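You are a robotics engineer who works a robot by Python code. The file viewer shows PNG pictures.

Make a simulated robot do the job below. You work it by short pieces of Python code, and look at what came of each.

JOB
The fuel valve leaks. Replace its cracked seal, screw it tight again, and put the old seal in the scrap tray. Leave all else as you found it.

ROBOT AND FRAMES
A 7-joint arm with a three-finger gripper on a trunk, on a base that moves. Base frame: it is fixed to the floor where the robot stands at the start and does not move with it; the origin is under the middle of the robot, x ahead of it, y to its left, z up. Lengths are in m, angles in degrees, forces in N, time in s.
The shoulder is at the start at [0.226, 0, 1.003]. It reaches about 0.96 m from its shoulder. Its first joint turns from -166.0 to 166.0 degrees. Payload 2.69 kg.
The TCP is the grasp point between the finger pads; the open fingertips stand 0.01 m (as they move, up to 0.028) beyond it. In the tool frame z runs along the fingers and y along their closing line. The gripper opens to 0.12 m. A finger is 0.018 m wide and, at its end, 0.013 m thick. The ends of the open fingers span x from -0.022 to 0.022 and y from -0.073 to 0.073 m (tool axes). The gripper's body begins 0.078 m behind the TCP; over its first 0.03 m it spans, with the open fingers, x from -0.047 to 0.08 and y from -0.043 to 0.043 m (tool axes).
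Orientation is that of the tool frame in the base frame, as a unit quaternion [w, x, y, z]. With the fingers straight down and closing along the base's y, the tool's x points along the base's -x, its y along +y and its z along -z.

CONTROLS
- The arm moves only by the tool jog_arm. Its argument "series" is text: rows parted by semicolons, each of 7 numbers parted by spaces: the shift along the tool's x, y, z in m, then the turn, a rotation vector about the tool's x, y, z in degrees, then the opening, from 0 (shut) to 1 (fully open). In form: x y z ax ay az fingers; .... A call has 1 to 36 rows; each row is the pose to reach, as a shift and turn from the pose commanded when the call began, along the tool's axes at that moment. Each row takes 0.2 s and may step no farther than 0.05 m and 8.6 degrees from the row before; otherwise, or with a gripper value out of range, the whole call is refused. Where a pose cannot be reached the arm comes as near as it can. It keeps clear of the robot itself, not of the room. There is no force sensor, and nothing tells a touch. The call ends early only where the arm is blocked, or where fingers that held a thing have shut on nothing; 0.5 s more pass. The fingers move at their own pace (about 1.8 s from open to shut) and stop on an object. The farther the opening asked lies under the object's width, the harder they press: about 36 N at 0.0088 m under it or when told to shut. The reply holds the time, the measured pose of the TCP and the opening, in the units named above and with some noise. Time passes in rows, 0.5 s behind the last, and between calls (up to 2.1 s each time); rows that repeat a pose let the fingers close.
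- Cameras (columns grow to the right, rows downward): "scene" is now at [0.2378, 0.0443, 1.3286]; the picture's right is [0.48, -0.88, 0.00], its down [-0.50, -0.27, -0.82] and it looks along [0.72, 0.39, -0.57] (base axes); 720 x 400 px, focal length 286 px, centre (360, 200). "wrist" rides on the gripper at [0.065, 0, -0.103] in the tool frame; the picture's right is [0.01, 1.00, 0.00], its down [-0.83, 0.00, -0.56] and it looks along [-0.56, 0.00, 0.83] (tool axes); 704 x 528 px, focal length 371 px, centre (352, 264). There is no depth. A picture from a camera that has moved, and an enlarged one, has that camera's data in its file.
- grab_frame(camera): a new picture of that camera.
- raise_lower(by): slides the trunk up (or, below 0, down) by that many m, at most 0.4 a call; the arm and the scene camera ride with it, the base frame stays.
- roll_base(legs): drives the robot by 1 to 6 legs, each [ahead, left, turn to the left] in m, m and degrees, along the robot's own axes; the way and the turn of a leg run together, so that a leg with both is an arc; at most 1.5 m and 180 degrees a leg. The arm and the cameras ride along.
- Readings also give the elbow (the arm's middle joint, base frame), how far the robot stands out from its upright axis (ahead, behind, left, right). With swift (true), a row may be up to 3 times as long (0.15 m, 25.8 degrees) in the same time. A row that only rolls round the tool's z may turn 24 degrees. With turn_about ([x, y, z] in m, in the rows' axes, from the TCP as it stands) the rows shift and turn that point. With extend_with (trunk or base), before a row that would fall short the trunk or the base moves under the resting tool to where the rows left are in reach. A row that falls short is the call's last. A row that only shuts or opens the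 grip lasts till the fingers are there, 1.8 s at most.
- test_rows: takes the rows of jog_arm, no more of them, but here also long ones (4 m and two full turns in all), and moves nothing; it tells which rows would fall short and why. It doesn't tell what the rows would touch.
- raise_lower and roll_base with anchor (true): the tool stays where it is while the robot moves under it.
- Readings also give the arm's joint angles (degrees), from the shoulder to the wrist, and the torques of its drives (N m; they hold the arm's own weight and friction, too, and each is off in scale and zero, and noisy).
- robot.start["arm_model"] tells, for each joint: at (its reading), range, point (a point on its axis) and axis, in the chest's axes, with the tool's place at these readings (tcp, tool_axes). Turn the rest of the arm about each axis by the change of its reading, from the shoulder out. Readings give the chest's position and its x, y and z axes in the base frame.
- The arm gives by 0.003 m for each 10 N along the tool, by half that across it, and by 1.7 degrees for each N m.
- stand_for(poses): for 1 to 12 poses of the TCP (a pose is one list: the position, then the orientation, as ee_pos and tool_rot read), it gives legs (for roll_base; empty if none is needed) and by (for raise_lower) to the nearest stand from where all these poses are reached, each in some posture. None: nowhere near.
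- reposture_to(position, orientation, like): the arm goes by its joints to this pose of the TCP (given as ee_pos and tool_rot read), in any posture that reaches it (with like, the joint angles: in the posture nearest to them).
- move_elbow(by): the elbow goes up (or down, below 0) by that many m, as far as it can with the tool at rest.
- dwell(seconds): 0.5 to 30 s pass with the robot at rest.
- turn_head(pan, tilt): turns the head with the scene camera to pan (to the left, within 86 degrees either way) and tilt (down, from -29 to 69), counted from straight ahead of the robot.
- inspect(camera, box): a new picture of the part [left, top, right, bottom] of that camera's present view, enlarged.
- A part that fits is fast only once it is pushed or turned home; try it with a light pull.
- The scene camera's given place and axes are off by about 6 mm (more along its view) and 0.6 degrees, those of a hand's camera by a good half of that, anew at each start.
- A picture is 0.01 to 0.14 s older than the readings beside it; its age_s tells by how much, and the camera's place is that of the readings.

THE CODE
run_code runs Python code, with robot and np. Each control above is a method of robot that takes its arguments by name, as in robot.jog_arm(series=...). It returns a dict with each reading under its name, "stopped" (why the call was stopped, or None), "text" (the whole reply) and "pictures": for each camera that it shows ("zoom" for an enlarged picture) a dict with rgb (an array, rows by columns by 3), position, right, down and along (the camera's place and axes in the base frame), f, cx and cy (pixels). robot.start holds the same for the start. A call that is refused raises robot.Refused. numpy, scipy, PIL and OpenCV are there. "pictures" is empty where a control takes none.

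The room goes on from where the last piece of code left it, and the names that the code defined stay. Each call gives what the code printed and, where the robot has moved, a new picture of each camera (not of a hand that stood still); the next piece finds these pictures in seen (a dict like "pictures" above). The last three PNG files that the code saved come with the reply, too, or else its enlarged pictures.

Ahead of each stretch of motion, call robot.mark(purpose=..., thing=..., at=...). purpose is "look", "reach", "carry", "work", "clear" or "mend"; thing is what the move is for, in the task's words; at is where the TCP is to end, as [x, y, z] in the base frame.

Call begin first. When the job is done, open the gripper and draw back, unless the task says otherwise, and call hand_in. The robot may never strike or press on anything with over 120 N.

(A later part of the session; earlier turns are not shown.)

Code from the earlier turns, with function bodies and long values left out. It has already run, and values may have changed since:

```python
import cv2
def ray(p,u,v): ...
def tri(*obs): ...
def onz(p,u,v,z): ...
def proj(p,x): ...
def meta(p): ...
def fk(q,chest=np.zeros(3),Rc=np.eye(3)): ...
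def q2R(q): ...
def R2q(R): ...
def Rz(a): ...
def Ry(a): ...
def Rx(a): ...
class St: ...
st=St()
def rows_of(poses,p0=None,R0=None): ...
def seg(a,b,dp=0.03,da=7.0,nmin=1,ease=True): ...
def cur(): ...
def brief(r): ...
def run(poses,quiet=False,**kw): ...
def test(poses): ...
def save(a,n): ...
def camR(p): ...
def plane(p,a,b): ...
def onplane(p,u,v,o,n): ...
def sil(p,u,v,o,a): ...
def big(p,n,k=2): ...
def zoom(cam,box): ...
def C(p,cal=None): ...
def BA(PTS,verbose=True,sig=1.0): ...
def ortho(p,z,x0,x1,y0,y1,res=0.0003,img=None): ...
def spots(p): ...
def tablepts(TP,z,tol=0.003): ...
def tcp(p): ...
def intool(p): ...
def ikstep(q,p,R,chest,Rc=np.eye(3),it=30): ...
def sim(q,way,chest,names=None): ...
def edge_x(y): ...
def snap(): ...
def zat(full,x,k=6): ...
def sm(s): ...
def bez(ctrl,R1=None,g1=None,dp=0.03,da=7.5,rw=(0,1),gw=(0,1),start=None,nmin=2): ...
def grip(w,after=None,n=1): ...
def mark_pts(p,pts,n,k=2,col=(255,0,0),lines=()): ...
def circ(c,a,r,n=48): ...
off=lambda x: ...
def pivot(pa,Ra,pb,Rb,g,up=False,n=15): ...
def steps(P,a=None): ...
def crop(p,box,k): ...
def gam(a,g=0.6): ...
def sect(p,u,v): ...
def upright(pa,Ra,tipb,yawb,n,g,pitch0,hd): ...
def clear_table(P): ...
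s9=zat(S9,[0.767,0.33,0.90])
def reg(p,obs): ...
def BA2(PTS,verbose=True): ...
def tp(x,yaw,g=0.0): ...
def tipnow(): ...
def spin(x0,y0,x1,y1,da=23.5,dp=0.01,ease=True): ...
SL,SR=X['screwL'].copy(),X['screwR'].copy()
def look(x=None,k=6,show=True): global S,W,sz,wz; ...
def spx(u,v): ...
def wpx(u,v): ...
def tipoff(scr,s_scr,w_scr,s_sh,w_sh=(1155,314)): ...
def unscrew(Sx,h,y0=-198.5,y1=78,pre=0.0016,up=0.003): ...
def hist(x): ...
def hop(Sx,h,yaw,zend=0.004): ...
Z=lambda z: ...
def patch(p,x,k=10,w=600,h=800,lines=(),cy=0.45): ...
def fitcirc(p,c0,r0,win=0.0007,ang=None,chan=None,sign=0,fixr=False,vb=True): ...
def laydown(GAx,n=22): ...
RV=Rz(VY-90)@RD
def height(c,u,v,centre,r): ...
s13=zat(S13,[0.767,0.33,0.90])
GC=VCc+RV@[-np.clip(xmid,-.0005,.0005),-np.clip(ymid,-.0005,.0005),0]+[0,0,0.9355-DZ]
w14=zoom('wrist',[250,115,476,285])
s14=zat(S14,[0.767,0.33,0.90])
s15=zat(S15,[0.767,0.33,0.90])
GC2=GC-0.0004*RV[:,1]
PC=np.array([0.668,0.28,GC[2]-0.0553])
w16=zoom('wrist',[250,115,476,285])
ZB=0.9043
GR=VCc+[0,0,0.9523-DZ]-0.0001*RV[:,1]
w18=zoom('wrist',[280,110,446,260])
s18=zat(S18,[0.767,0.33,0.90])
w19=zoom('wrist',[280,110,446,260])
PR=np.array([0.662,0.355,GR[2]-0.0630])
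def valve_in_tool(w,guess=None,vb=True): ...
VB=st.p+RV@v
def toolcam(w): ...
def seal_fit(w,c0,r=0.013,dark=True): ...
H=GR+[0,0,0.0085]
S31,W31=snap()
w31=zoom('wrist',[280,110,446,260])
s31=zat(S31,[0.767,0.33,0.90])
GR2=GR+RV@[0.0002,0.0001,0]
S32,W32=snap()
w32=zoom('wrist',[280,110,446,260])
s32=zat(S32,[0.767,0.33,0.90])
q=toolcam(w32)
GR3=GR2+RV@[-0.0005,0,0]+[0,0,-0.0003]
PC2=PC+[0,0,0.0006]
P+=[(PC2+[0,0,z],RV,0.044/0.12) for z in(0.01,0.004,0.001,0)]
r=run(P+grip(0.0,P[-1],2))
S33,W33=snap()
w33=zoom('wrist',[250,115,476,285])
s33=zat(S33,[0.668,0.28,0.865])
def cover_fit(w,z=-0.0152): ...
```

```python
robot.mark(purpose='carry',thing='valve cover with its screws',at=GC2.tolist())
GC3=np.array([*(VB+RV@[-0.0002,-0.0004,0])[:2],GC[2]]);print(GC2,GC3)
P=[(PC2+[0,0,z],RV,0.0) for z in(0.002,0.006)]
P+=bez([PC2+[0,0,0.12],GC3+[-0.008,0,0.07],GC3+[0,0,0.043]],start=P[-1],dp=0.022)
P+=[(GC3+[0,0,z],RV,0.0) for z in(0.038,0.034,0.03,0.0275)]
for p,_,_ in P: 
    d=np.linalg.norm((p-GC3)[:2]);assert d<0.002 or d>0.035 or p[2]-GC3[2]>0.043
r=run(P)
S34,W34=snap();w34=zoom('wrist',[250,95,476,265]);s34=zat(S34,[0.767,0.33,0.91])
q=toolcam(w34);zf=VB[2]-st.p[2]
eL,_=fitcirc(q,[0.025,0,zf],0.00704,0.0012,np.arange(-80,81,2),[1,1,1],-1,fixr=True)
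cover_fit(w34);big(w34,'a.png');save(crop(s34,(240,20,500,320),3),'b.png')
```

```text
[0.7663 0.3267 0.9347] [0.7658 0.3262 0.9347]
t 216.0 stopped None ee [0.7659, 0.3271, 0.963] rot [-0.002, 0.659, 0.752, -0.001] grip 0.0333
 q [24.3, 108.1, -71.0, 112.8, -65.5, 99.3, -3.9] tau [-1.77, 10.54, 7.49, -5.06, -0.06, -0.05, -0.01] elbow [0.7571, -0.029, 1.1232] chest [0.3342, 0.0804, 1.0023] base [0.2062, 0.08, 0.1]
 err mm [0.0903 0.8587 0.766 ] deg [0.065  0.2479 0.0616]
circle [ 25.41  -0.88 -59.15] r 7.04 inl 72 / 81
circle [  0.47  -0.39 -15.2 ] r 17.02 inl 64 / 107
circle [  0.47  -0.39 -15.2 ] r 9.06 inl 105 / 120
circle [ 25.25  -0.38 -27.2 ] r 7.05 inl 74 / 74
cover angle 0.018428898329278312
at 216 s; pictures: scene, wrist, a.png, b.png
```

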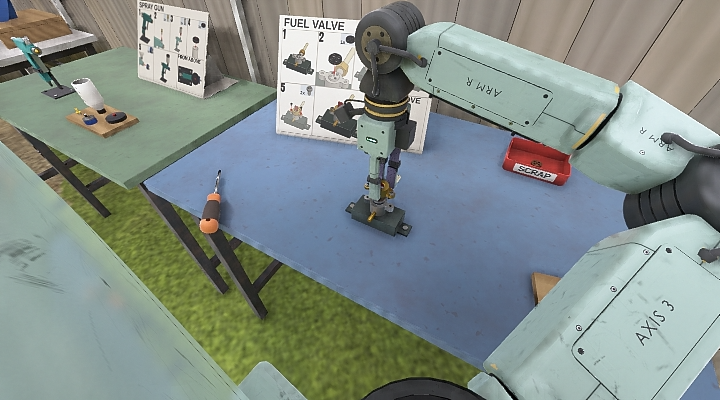

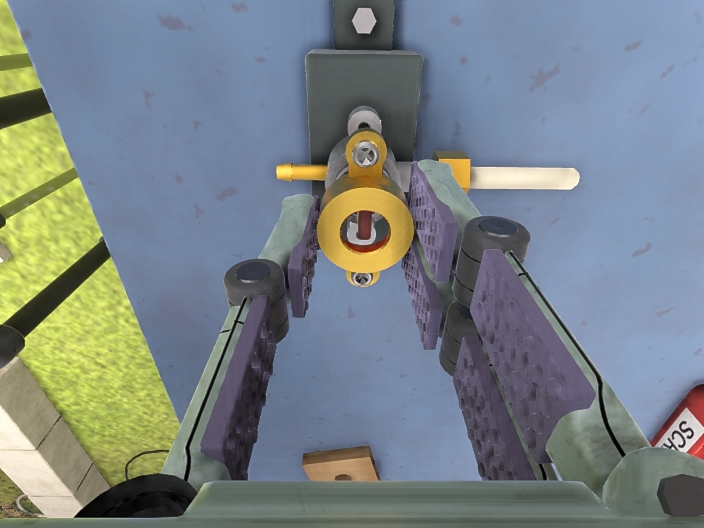

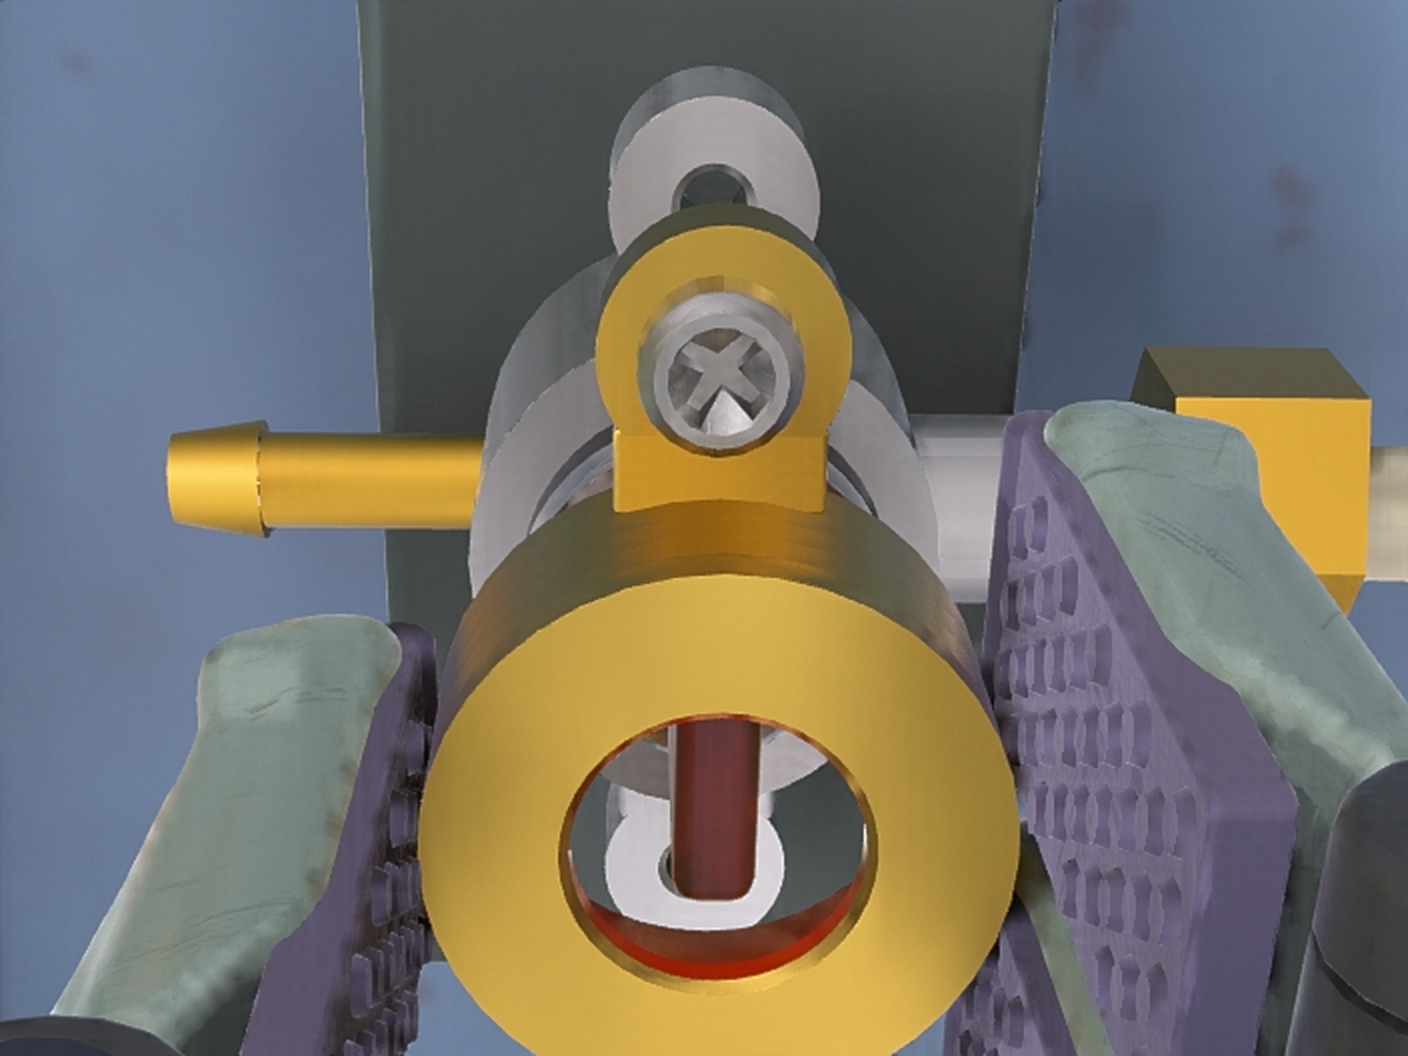

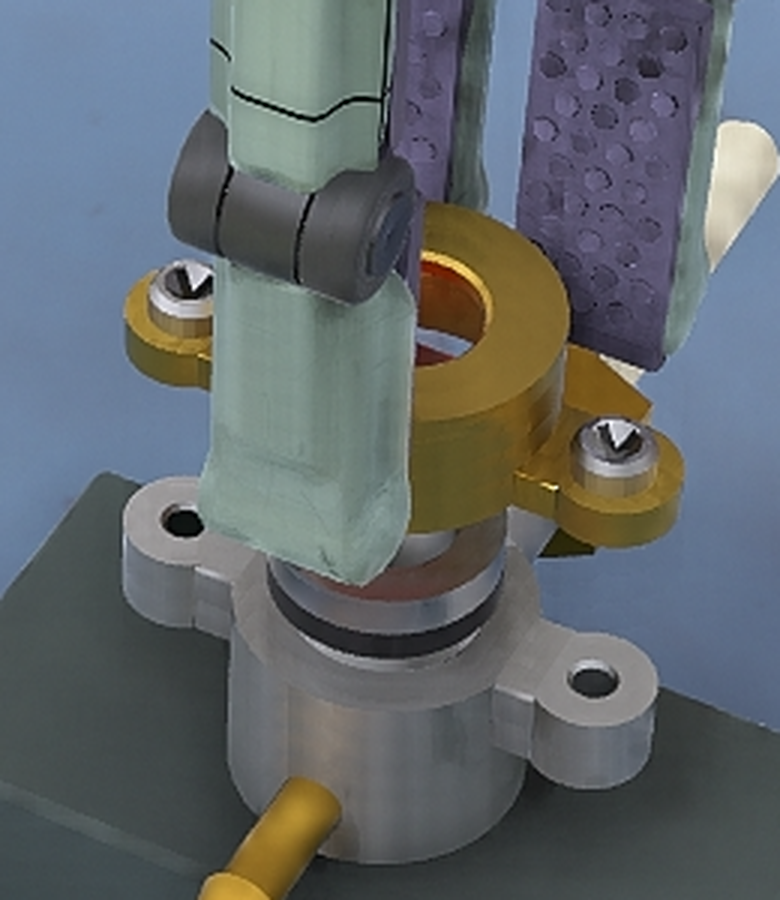

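```python
RV2=Rz(-0.22)@RV
def ear_off(show=False):
    w=zoom('wrist',[290,100,440,212]);q=toolcam(w);zf=max(min(VB[2]-st.p[2],-0.0312),-1)
    dz=-zf-0.0312
    if dz>0.008: e,_=fitcirc(q,[0.0252,-0.0004,zf],0.00704,0.0011,np.arange(-65,66,2),[0,0,1],-1,fixr=True)
    b,_=fitcirc(q,[0.0252,-0.0004,zf-0.010],0.007,0.0011,np.arange(-65,66,2),[0,0,1],-1,fixr=True)
    return w,(e if dz>0.008 else b)
GC4=GC3+RV@[-0.0002,0.00045,0]
r=run([(GC4+[0,0,z],RV2,0.0) for z in(0.0255,0.0235,0.0215,0.0195,0.017,0.015)])
w,e=ear_off();d=np.array([e[0]-0.02525,-(e[1]+0.00038),0]);print(d*1000)
assert np.linalg.norm(d)<0.001
GC4=GC4+RV@d*0.8
r=run([(GC4+[0,0,z],RV2,0.0) for z in(0.0135,0.012,0.010,0.008,0.0065,0.005)])
w2_,e=ear_off();s35=zat(S34,[0.767,0.33,0.90])
save(np.hstack([w['rgb'],w2_['rgb']]),'a.png');save(np.hstack([crop(s15,(240,60,500,320),3),crop(s35,(240,60,500,320),3)]),'b.png')
```

```text
t 217.5 stopped None ee [0.7667, 0.3265, 0.9516] rot [-0.002, 0.662, 0.75, 0.0] grip 0.0333
 q [24.5, 107.3, -72.2, 113.8, -66.6, 98.2, -3.2] tau [-1.3, 10.62, 6.67, -4.79, 0.02, -0.02, 0.01] elbow [0.7588, -0.0308, 1.1191] chest [0.3342, 0.0804, 1.0023] base [0.2062, 0.08, 0.1]
 err mm [0.4181 0.3984 1.866 ] deg [ 0.1514  0.1719 -0.1278]
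circle [ 25.83   0.18 -46.65] r 7.04 inl 63 / 66
circle [ 25.84   0.15 -56.65] r 7.0 inl 65 / 66
[ 0.5831 -0.5608  0.    ]
t 219.0 stopped None ee [0.765, 0.3271, 0.9393] rot [-0.002, 0.662, 0.75, 0.0] grip 0.0333
 q [24.5, 106.7, -73.2, 114.7, -67.5, 97.3, -2.8] tau [-2.06, 10.4, 7.25, -4.43, -0.03, -0.01, 0.02] elbow [0.7611, -0.0336, 1.1165] chest [0.3342, 0.0804, 1.0023] base [0.2062, 0.08, 0.1]
 err mm [-0.7763  0.5943 -0.434 ] deg [ 0.1514  0.1719 -0.1278]
circle [ 25.05  -0.7  -46.65] r 7.0 inl 66 / 66
at 219 s; pictures: scene, wrist, a.png, b.png
```

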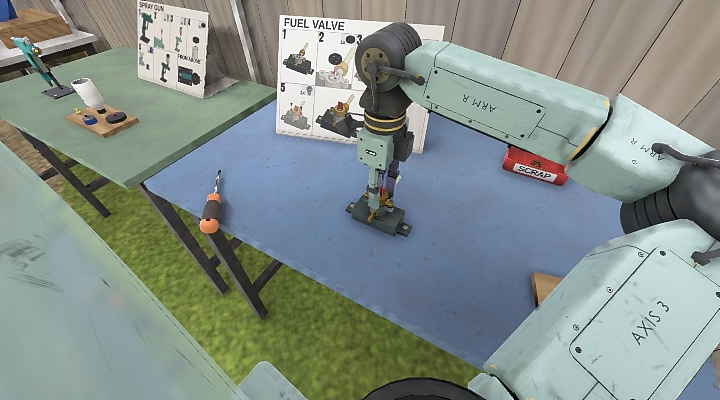

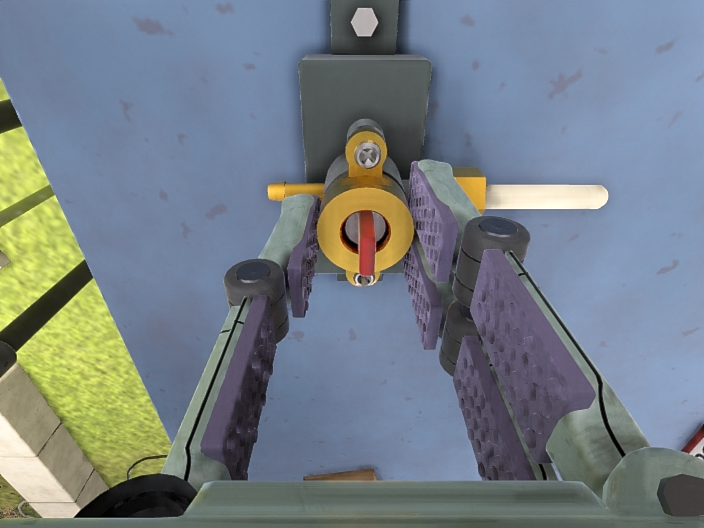

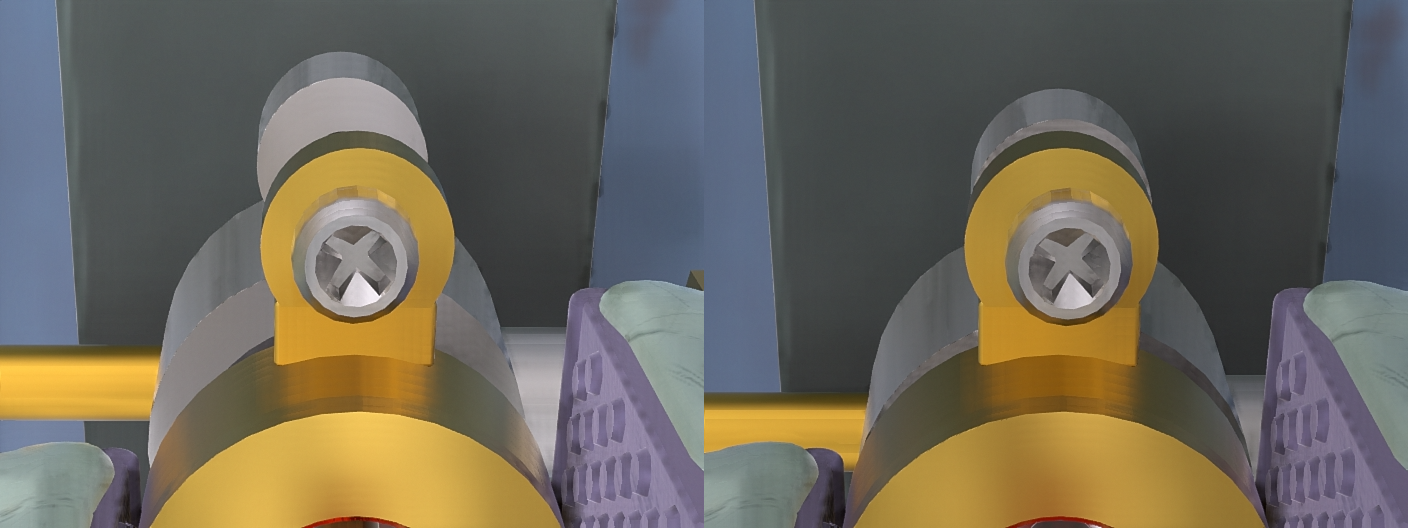

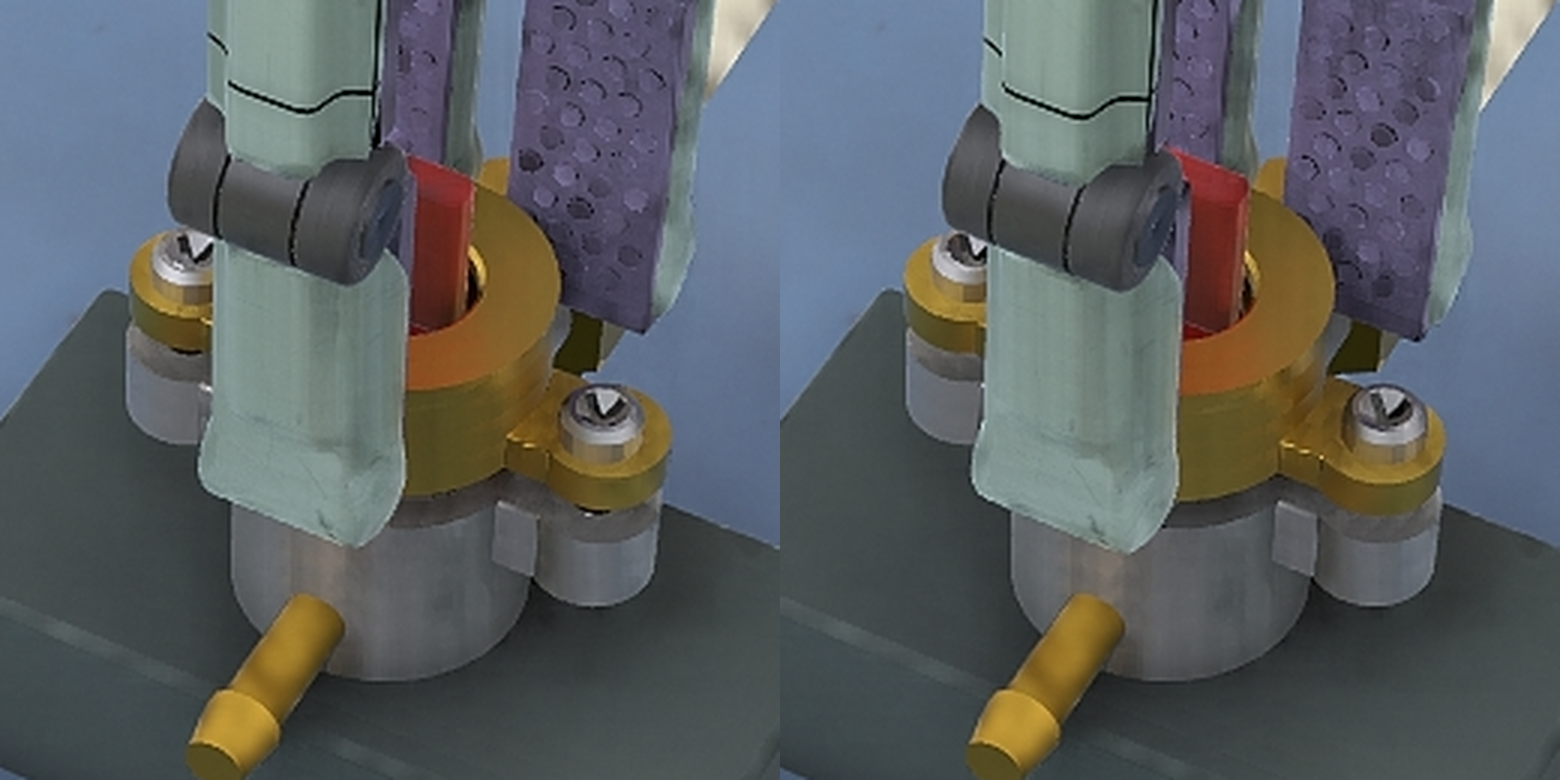

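```python
GC4=GC4+RV@[-0.0001,0.00016,0]
r=run([(GC4+[0,0,z],RV2,0.0) for z in(0.004,0.003,0.002,0.0008,-0.0005,-0.0018)])
w36,e=ear_off();w36b=zoom('wrist',[250,120,480,300]);s36=zat(S34,[0.767,0.33,0.90])
q=toolcam(w14);fitcirc(q,[0.0252,-0.0004,-0.0412],0.007,0.0011,np.arange(-65,66,2),[0,0,1],-1,fixr=True)
save(np.hstack([w36['rgb'],w36b['rgb']]),'a.png');save(np.hstack([crop(s14,(240,60,500,320),3),crop(s36,(240,60,500,320),3)]),'b.png')
```

```text
t 220.4 stopped None ee [0.7661, 0.3276, 0.9351] rot [-0.002, 0.661, 0.751, -0.001] grip 0.0333
 q [24.5, 106.3, -73.8, 115.0, -68.0, 96.9, -2.8] tau [-0.78, 9.22, 5.41, -4.59, -0.21, 0.25, -0.02] elbow [0.7617, -0.0316, 1.1158] chest [0.334, 0.0804, 1.0024] base [0.2062, 0.08, 0.1]
 err mm [0.152  1.1726 2.166 ] deg [0.0654 0.2476 0.0338]
circle [ 24.85  -0.39 -41.2 ] r 7.0 inl 66 / 66
circle [ 25.6    0.25 -41.2 ] r 7.0 inl 66 / 66
at 220 s; pictures: scene, wrist, a.png, b.png
```

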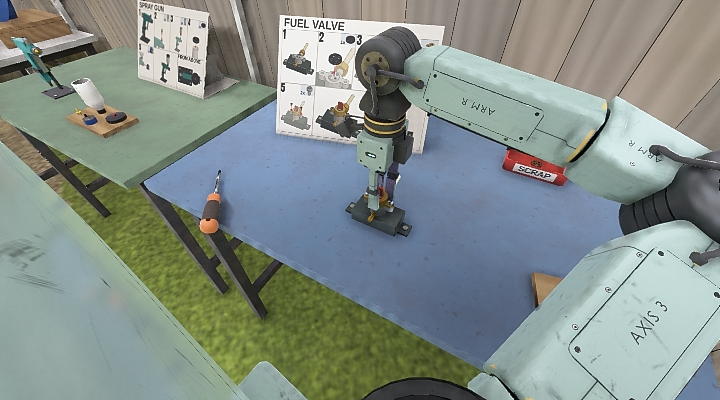

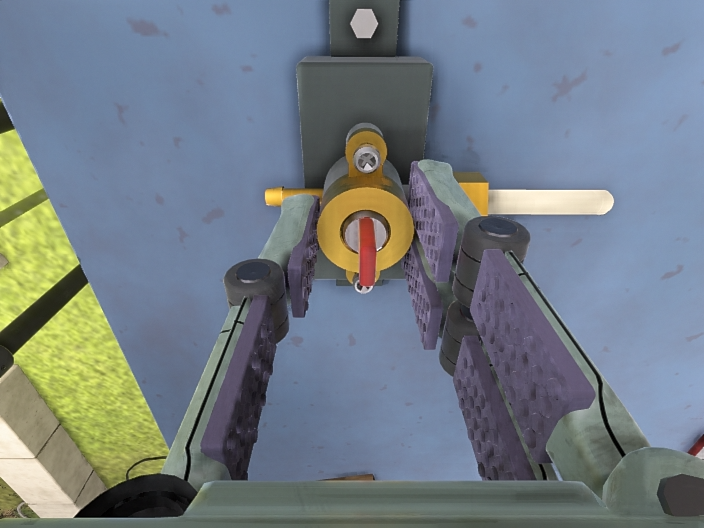

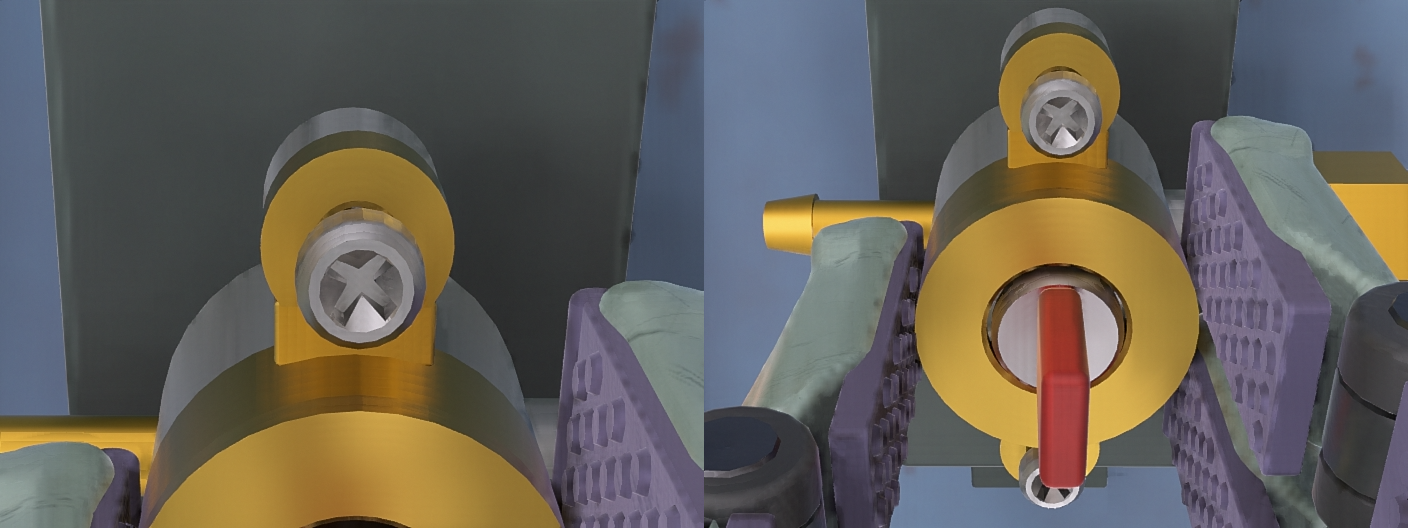

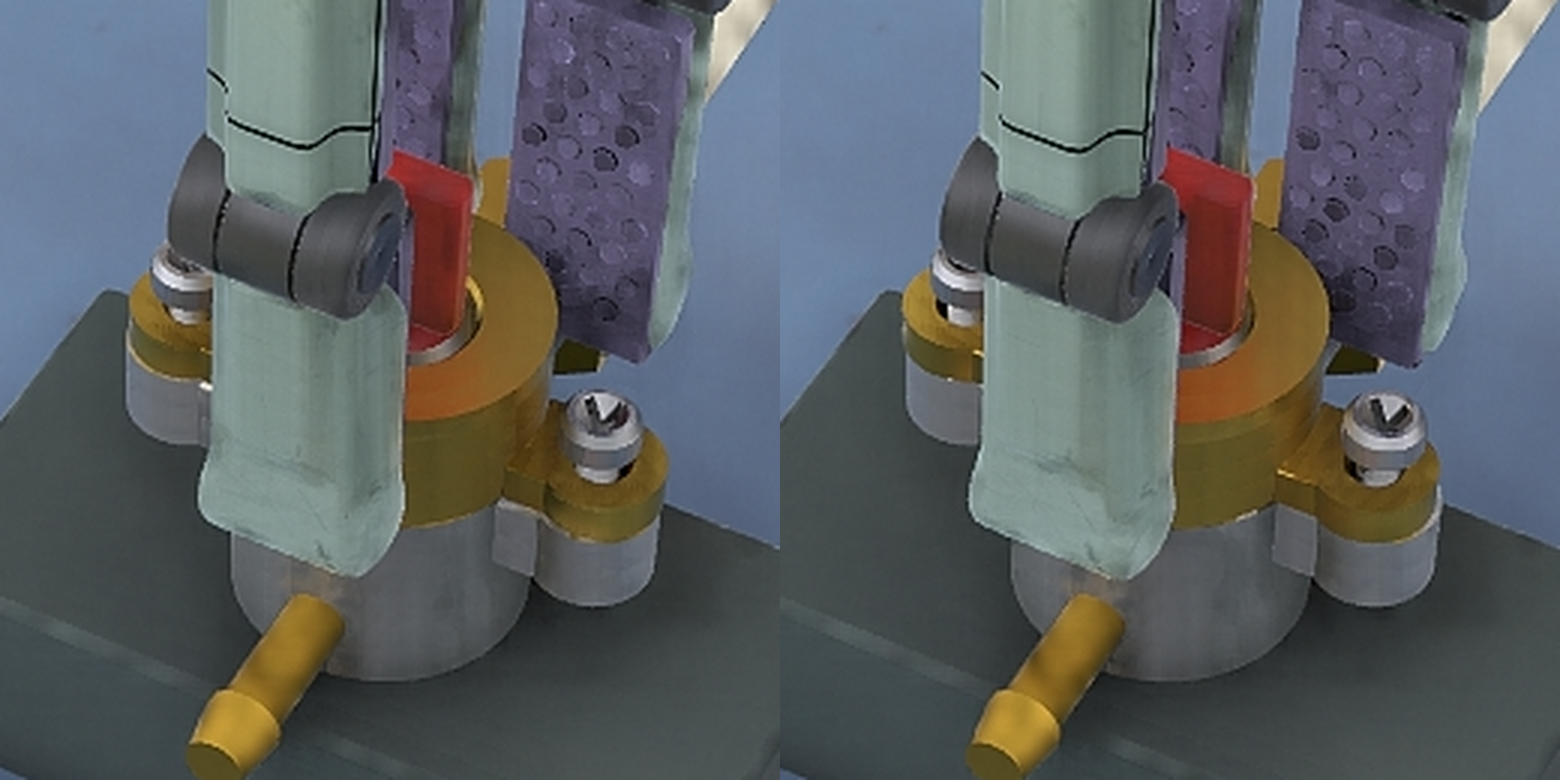

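```python
def scene_ears(s,left=True):
    out=[]
    for Sx,an,an2 in((SR,np.arange(190,420,3),np.arange(150,290,3)),(SL,np.arange(60,190,3),np.arange(135,225,3))):
        b,_=fitcirc(s,[Sx[0],Sx[1],ZB-0.010],0.007,0.0012,an2,[0,0,1],-1,fixr=True,vb=False)
        c,_=fitcirc(s,[b[0],b[1],ZB+0.004],0.00705,0.0011,an,[1,1,-1],-1,fixr=True,vb=False)
        out.append(RV.T@(c-b)*1000)
    print('cover ear - body ear, tool xy: R',out[0][:2],'L',out[1][:2])
for s in(s9,s13,s14,s36): scene_ears(s)
W36=snap()[1];wb=zoom('wrist',[270,0,460,143]);qb=toolcam(wb)
g=wb['rgb'].astype(float).sum(2);m=(g>0.8*g[60:110,330:370].mean());n,lab=cv2.connectedComponents(m.astype(np.uint8));vv,uu=np.nonzero(lab==lab[85,348]);print(len(uu),onz(qb,uu.mean()+0.5,vv.mean()+0.5,-0.0312-0.0461)*1000)
save(np.hstack([patch(s13,SR,8,500,640),patch(s36,SR,8,500,640)]),'a.png')
```

```text
cover ear - body ear, tool xy: R [0.3704 0.952 ] L [0.5376 1.0107]
cover ear - body ear, tool xy: R [0.3711 0.9547] L [0.4174 0.9198]
cover ear - body ear, tool xy: R [0.364  1.0865] L [0.4123 1.4624]
cover ear - body ear, tool xy: R [ 0.3557 -0.0532] L [1.0664 0.9681]
8186 [ 61.584   -0.3207 -77.3   ]
at 220 s; pictures: a.png
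```

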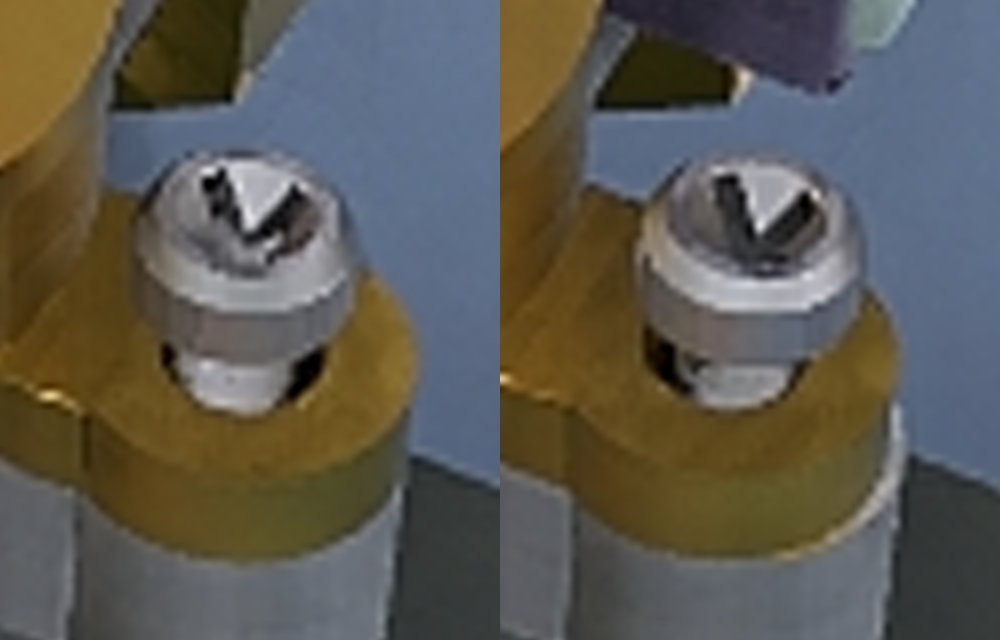

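```python
GC4=GC4+RV@[-0.0005,0.00008,0]
r=run([(GC4+[0,0,z],RV2,0.0) for z in(0.0006,0.0006,-0.0006)])
w37,e=ear_off();w37b=zoom('wrist',[250,120,480,300]);s37=zat(S34,[0.767,0.33,0.90]);scene_ears(s37)
save(np.hstack([w37['rgb'],w37b['rgb']]),'a.png')
save(np.hstack([patch(s13,SL,8,400,640),patch(s37,SL,8,400,640),patch(s13,SR,8,400,640),patch(s37,SR,8,400,640)]),'b.png')
```

```text
t 221.1 stopped None ee [0.7669, 0.3259, 0.9367] rot [-0.003, 0.662, 0.749, 0.0] grip 0.0333
 q [24.6, 106.3, -73.7, 115.0, -68.0, 97.0, -2.9] tau [-2.01, 10.71, 7.2, -4.51, 0.03, 0.01, -0.03] elbow [0.7618, -0.031, 1.1118] chest [0.3342, 0.0804, 1.0022] base [0.2062, 0.08, 0.1]
 err mm [ 0.8076 -0.0421  2.566 ] deg [ 0.2273  0.2581 -0.2037]
circle [ 25.96   0.21 -41.2 ] r 7.0 inl 66 / 66
cover ear - body ear, tool xy: R [-0.0723  1.3593] L [-0.04   1.473]
at 221 s; pictures: scene, wrist, a.png, b.png
```

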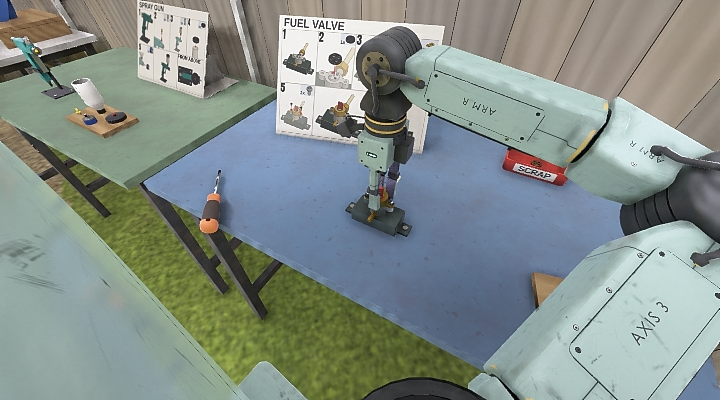

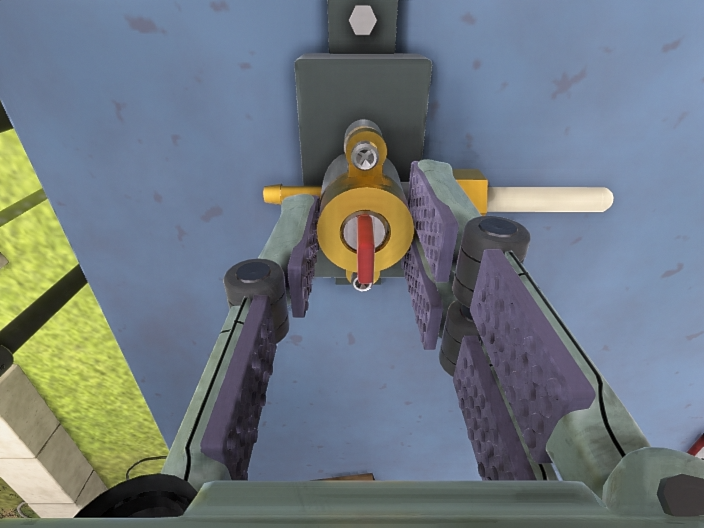

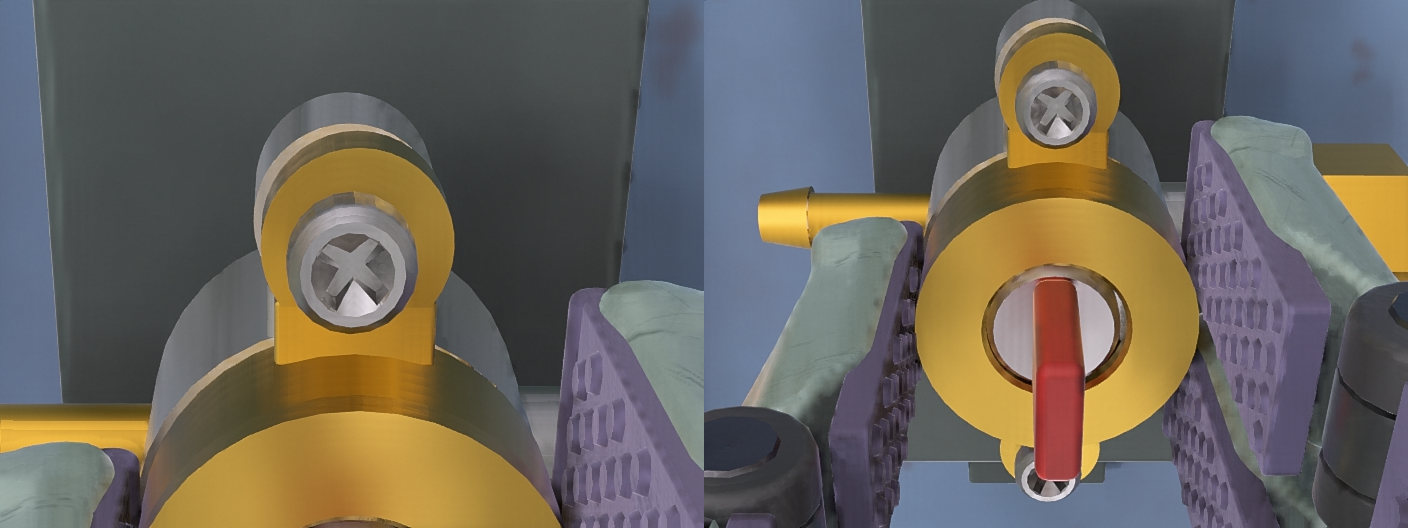

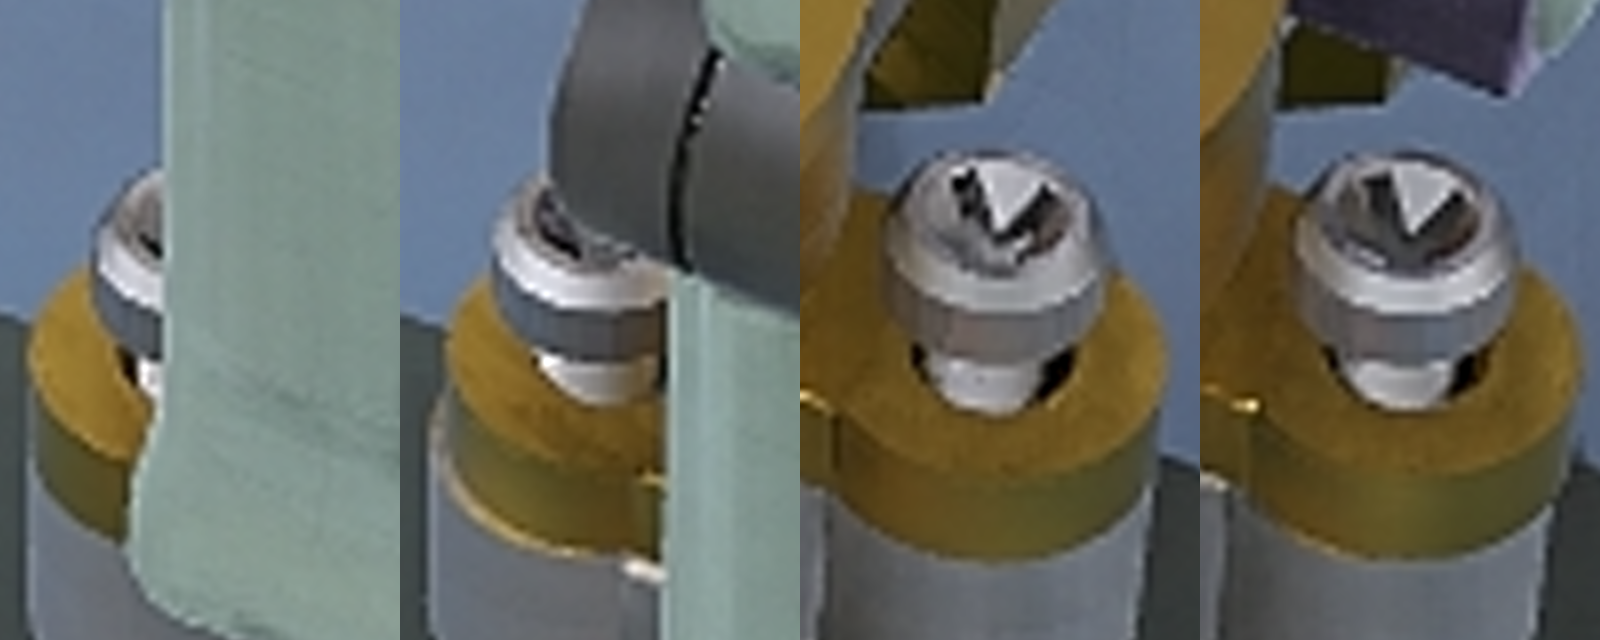

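```python
GC4=GC4+RV@[0.0003,-0.0003,0]
r=run([(GC4+[0,0,z],RV2,0.0) for z in(-0.0003,-0.0004)])
w37,e=ear_off();w37b=zoom('wrist',[250,120,480,300]);s37=zat(S34,[0.767,0.33,0.90]);scene_ears(s37)
save(np.hstack([w37['rgb'],w37b['rgb']]),'a.png')
save(np.hstack([patch(s13,SL,8,400,640),patch(s37,SL,8,400,640),patch(s13,SR,8,400,640),patch(s37,SR,8,400,640)]),'b.png')
```

```text
t 221.6 stopped None ee [0.7669, 0.326, 0.9367] rot [-0.003, 0.662, 0.749, 0.0] grip 0.0333
 q [24.6, 106.3, -73.7, 115.0, -68.0, 97.0, -2.9] tau [-2.03, 10.69, 6.96, -4.94, 0.07, 0.02, 0.02] elbow [0.7582, -0.0329, 1.1165] chest [0.3342, 0.0804, 1.0023] base [0.2062, 0.08, 0.1]
 err mm [ 1.1441 -0.2005  2.366 ] deg [ 0.2273  0.2581 -0.2037]
circle [ 25.92   0.18 -41.25] r 7.0 inl 66 / 66
cover ear - body ear, tool xy: R [-0.0483  1.3994] L [0.0062 1.4755]
at 222 s; pictures: scene, wrist, a.png, b.png
```

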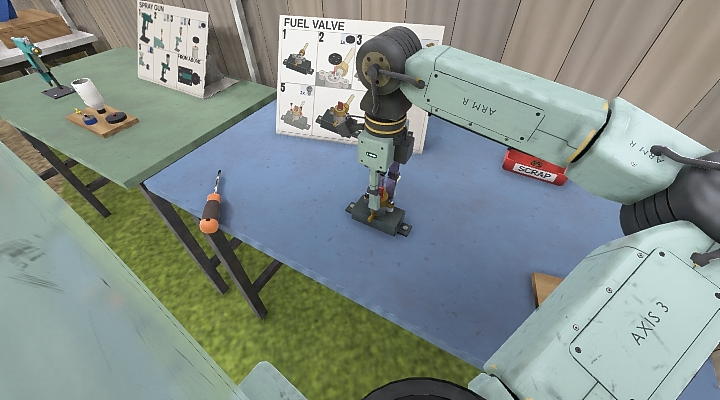

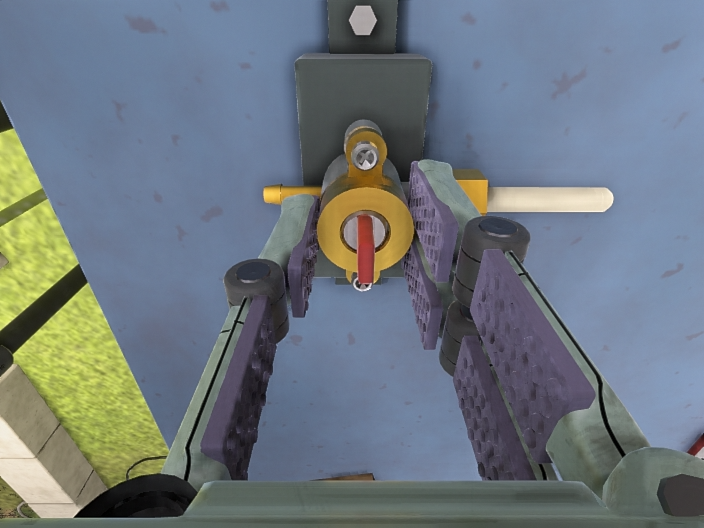

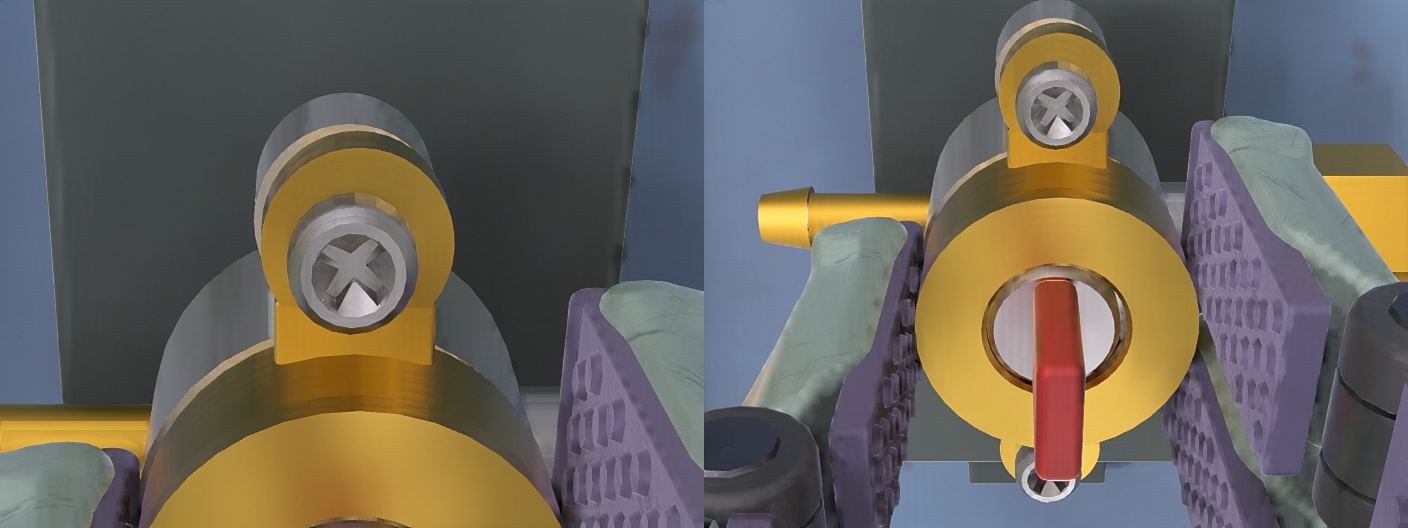

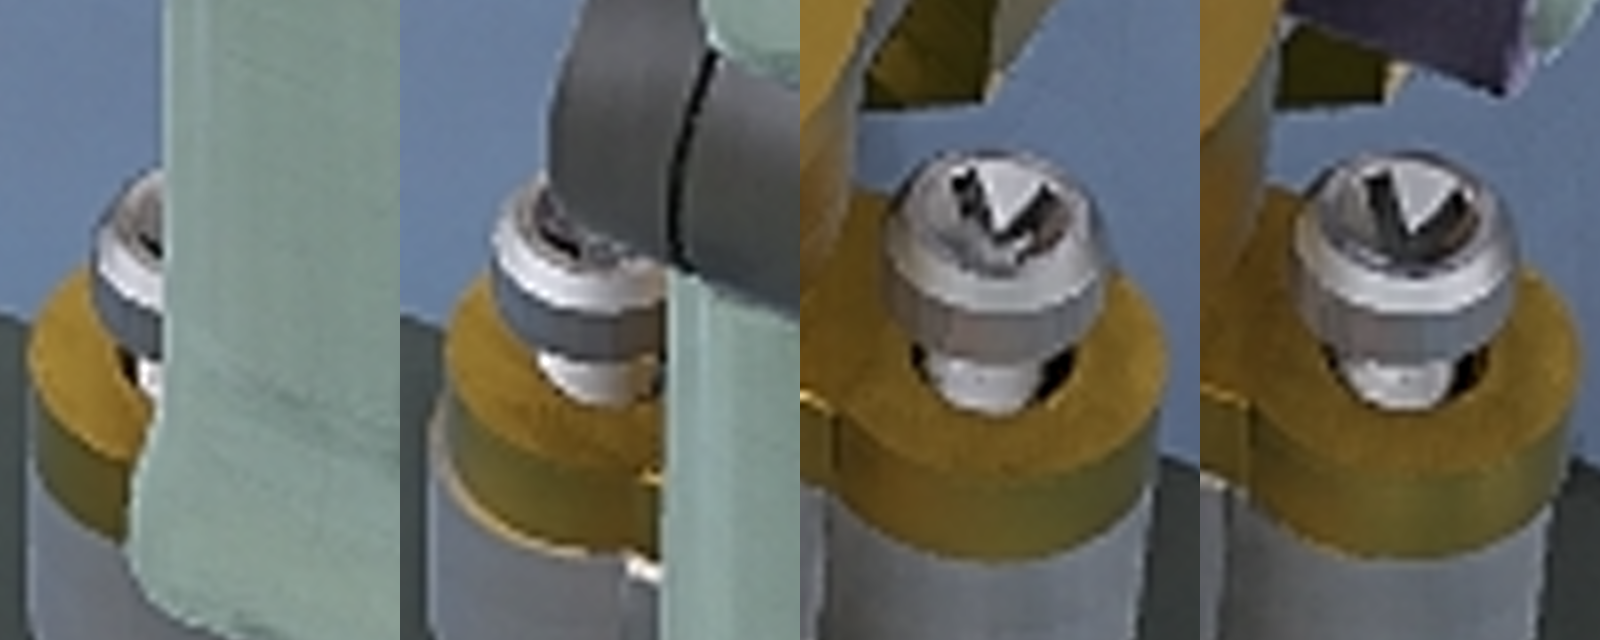

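```python
for i in range(4):
    d=np.array([e[0]-0.0255,-(e[1]+0.00036),0]);n=np.linalg.norm(d);print('off',d*1000)
    if n<0.00025: break
    GC4=GC4+RV@d*min(0.6,0.00035/n)
    r=run([(GC4+[0,0,-0.0004],RV2,0.0)],quiet=True);w37,e=ear_off()
w37b=zoom('wrist',[250,120,480,300]);s37=zat(S34,[0.767,0.33,0.90]);scene_ears(s37)
save(np.hstack([w37['rgb'],w37b['rgb']]),'a.png')
save(np.hstack([patch(s13,SL,8,400,640),patch(s37,SL,8,400,640),patch(s13,SR,8,400,640),patch(s37,SR,8,400,640)]),'b.png')
```

```text
off [ 0.4156 -0.5357  0.    ]
circle [ 25.55  -1.15 -41.25] r 7.0 inl 66 / 66
off [0.0515 0.7873 0.    ]
circle [ 25.14  -0.72 -41.25] r 7.0 inl 66 / 66
off [-0.3592  0.3612  0.    ]
circle [ 25.81  -0.03 -41.25] r 7.0 inl 66 / 66
off [ 0.3076 -0.3319  0.    ]
circle [ 25.04  -0.6  -41.25] r 7.0 inl 66 / 66
cover ear - body ear, tool xy: R [0.8365 0.586 ] L [0.9012 0.7625]
at 224 s; pictures: scene, wrist, a.png, b.png
```

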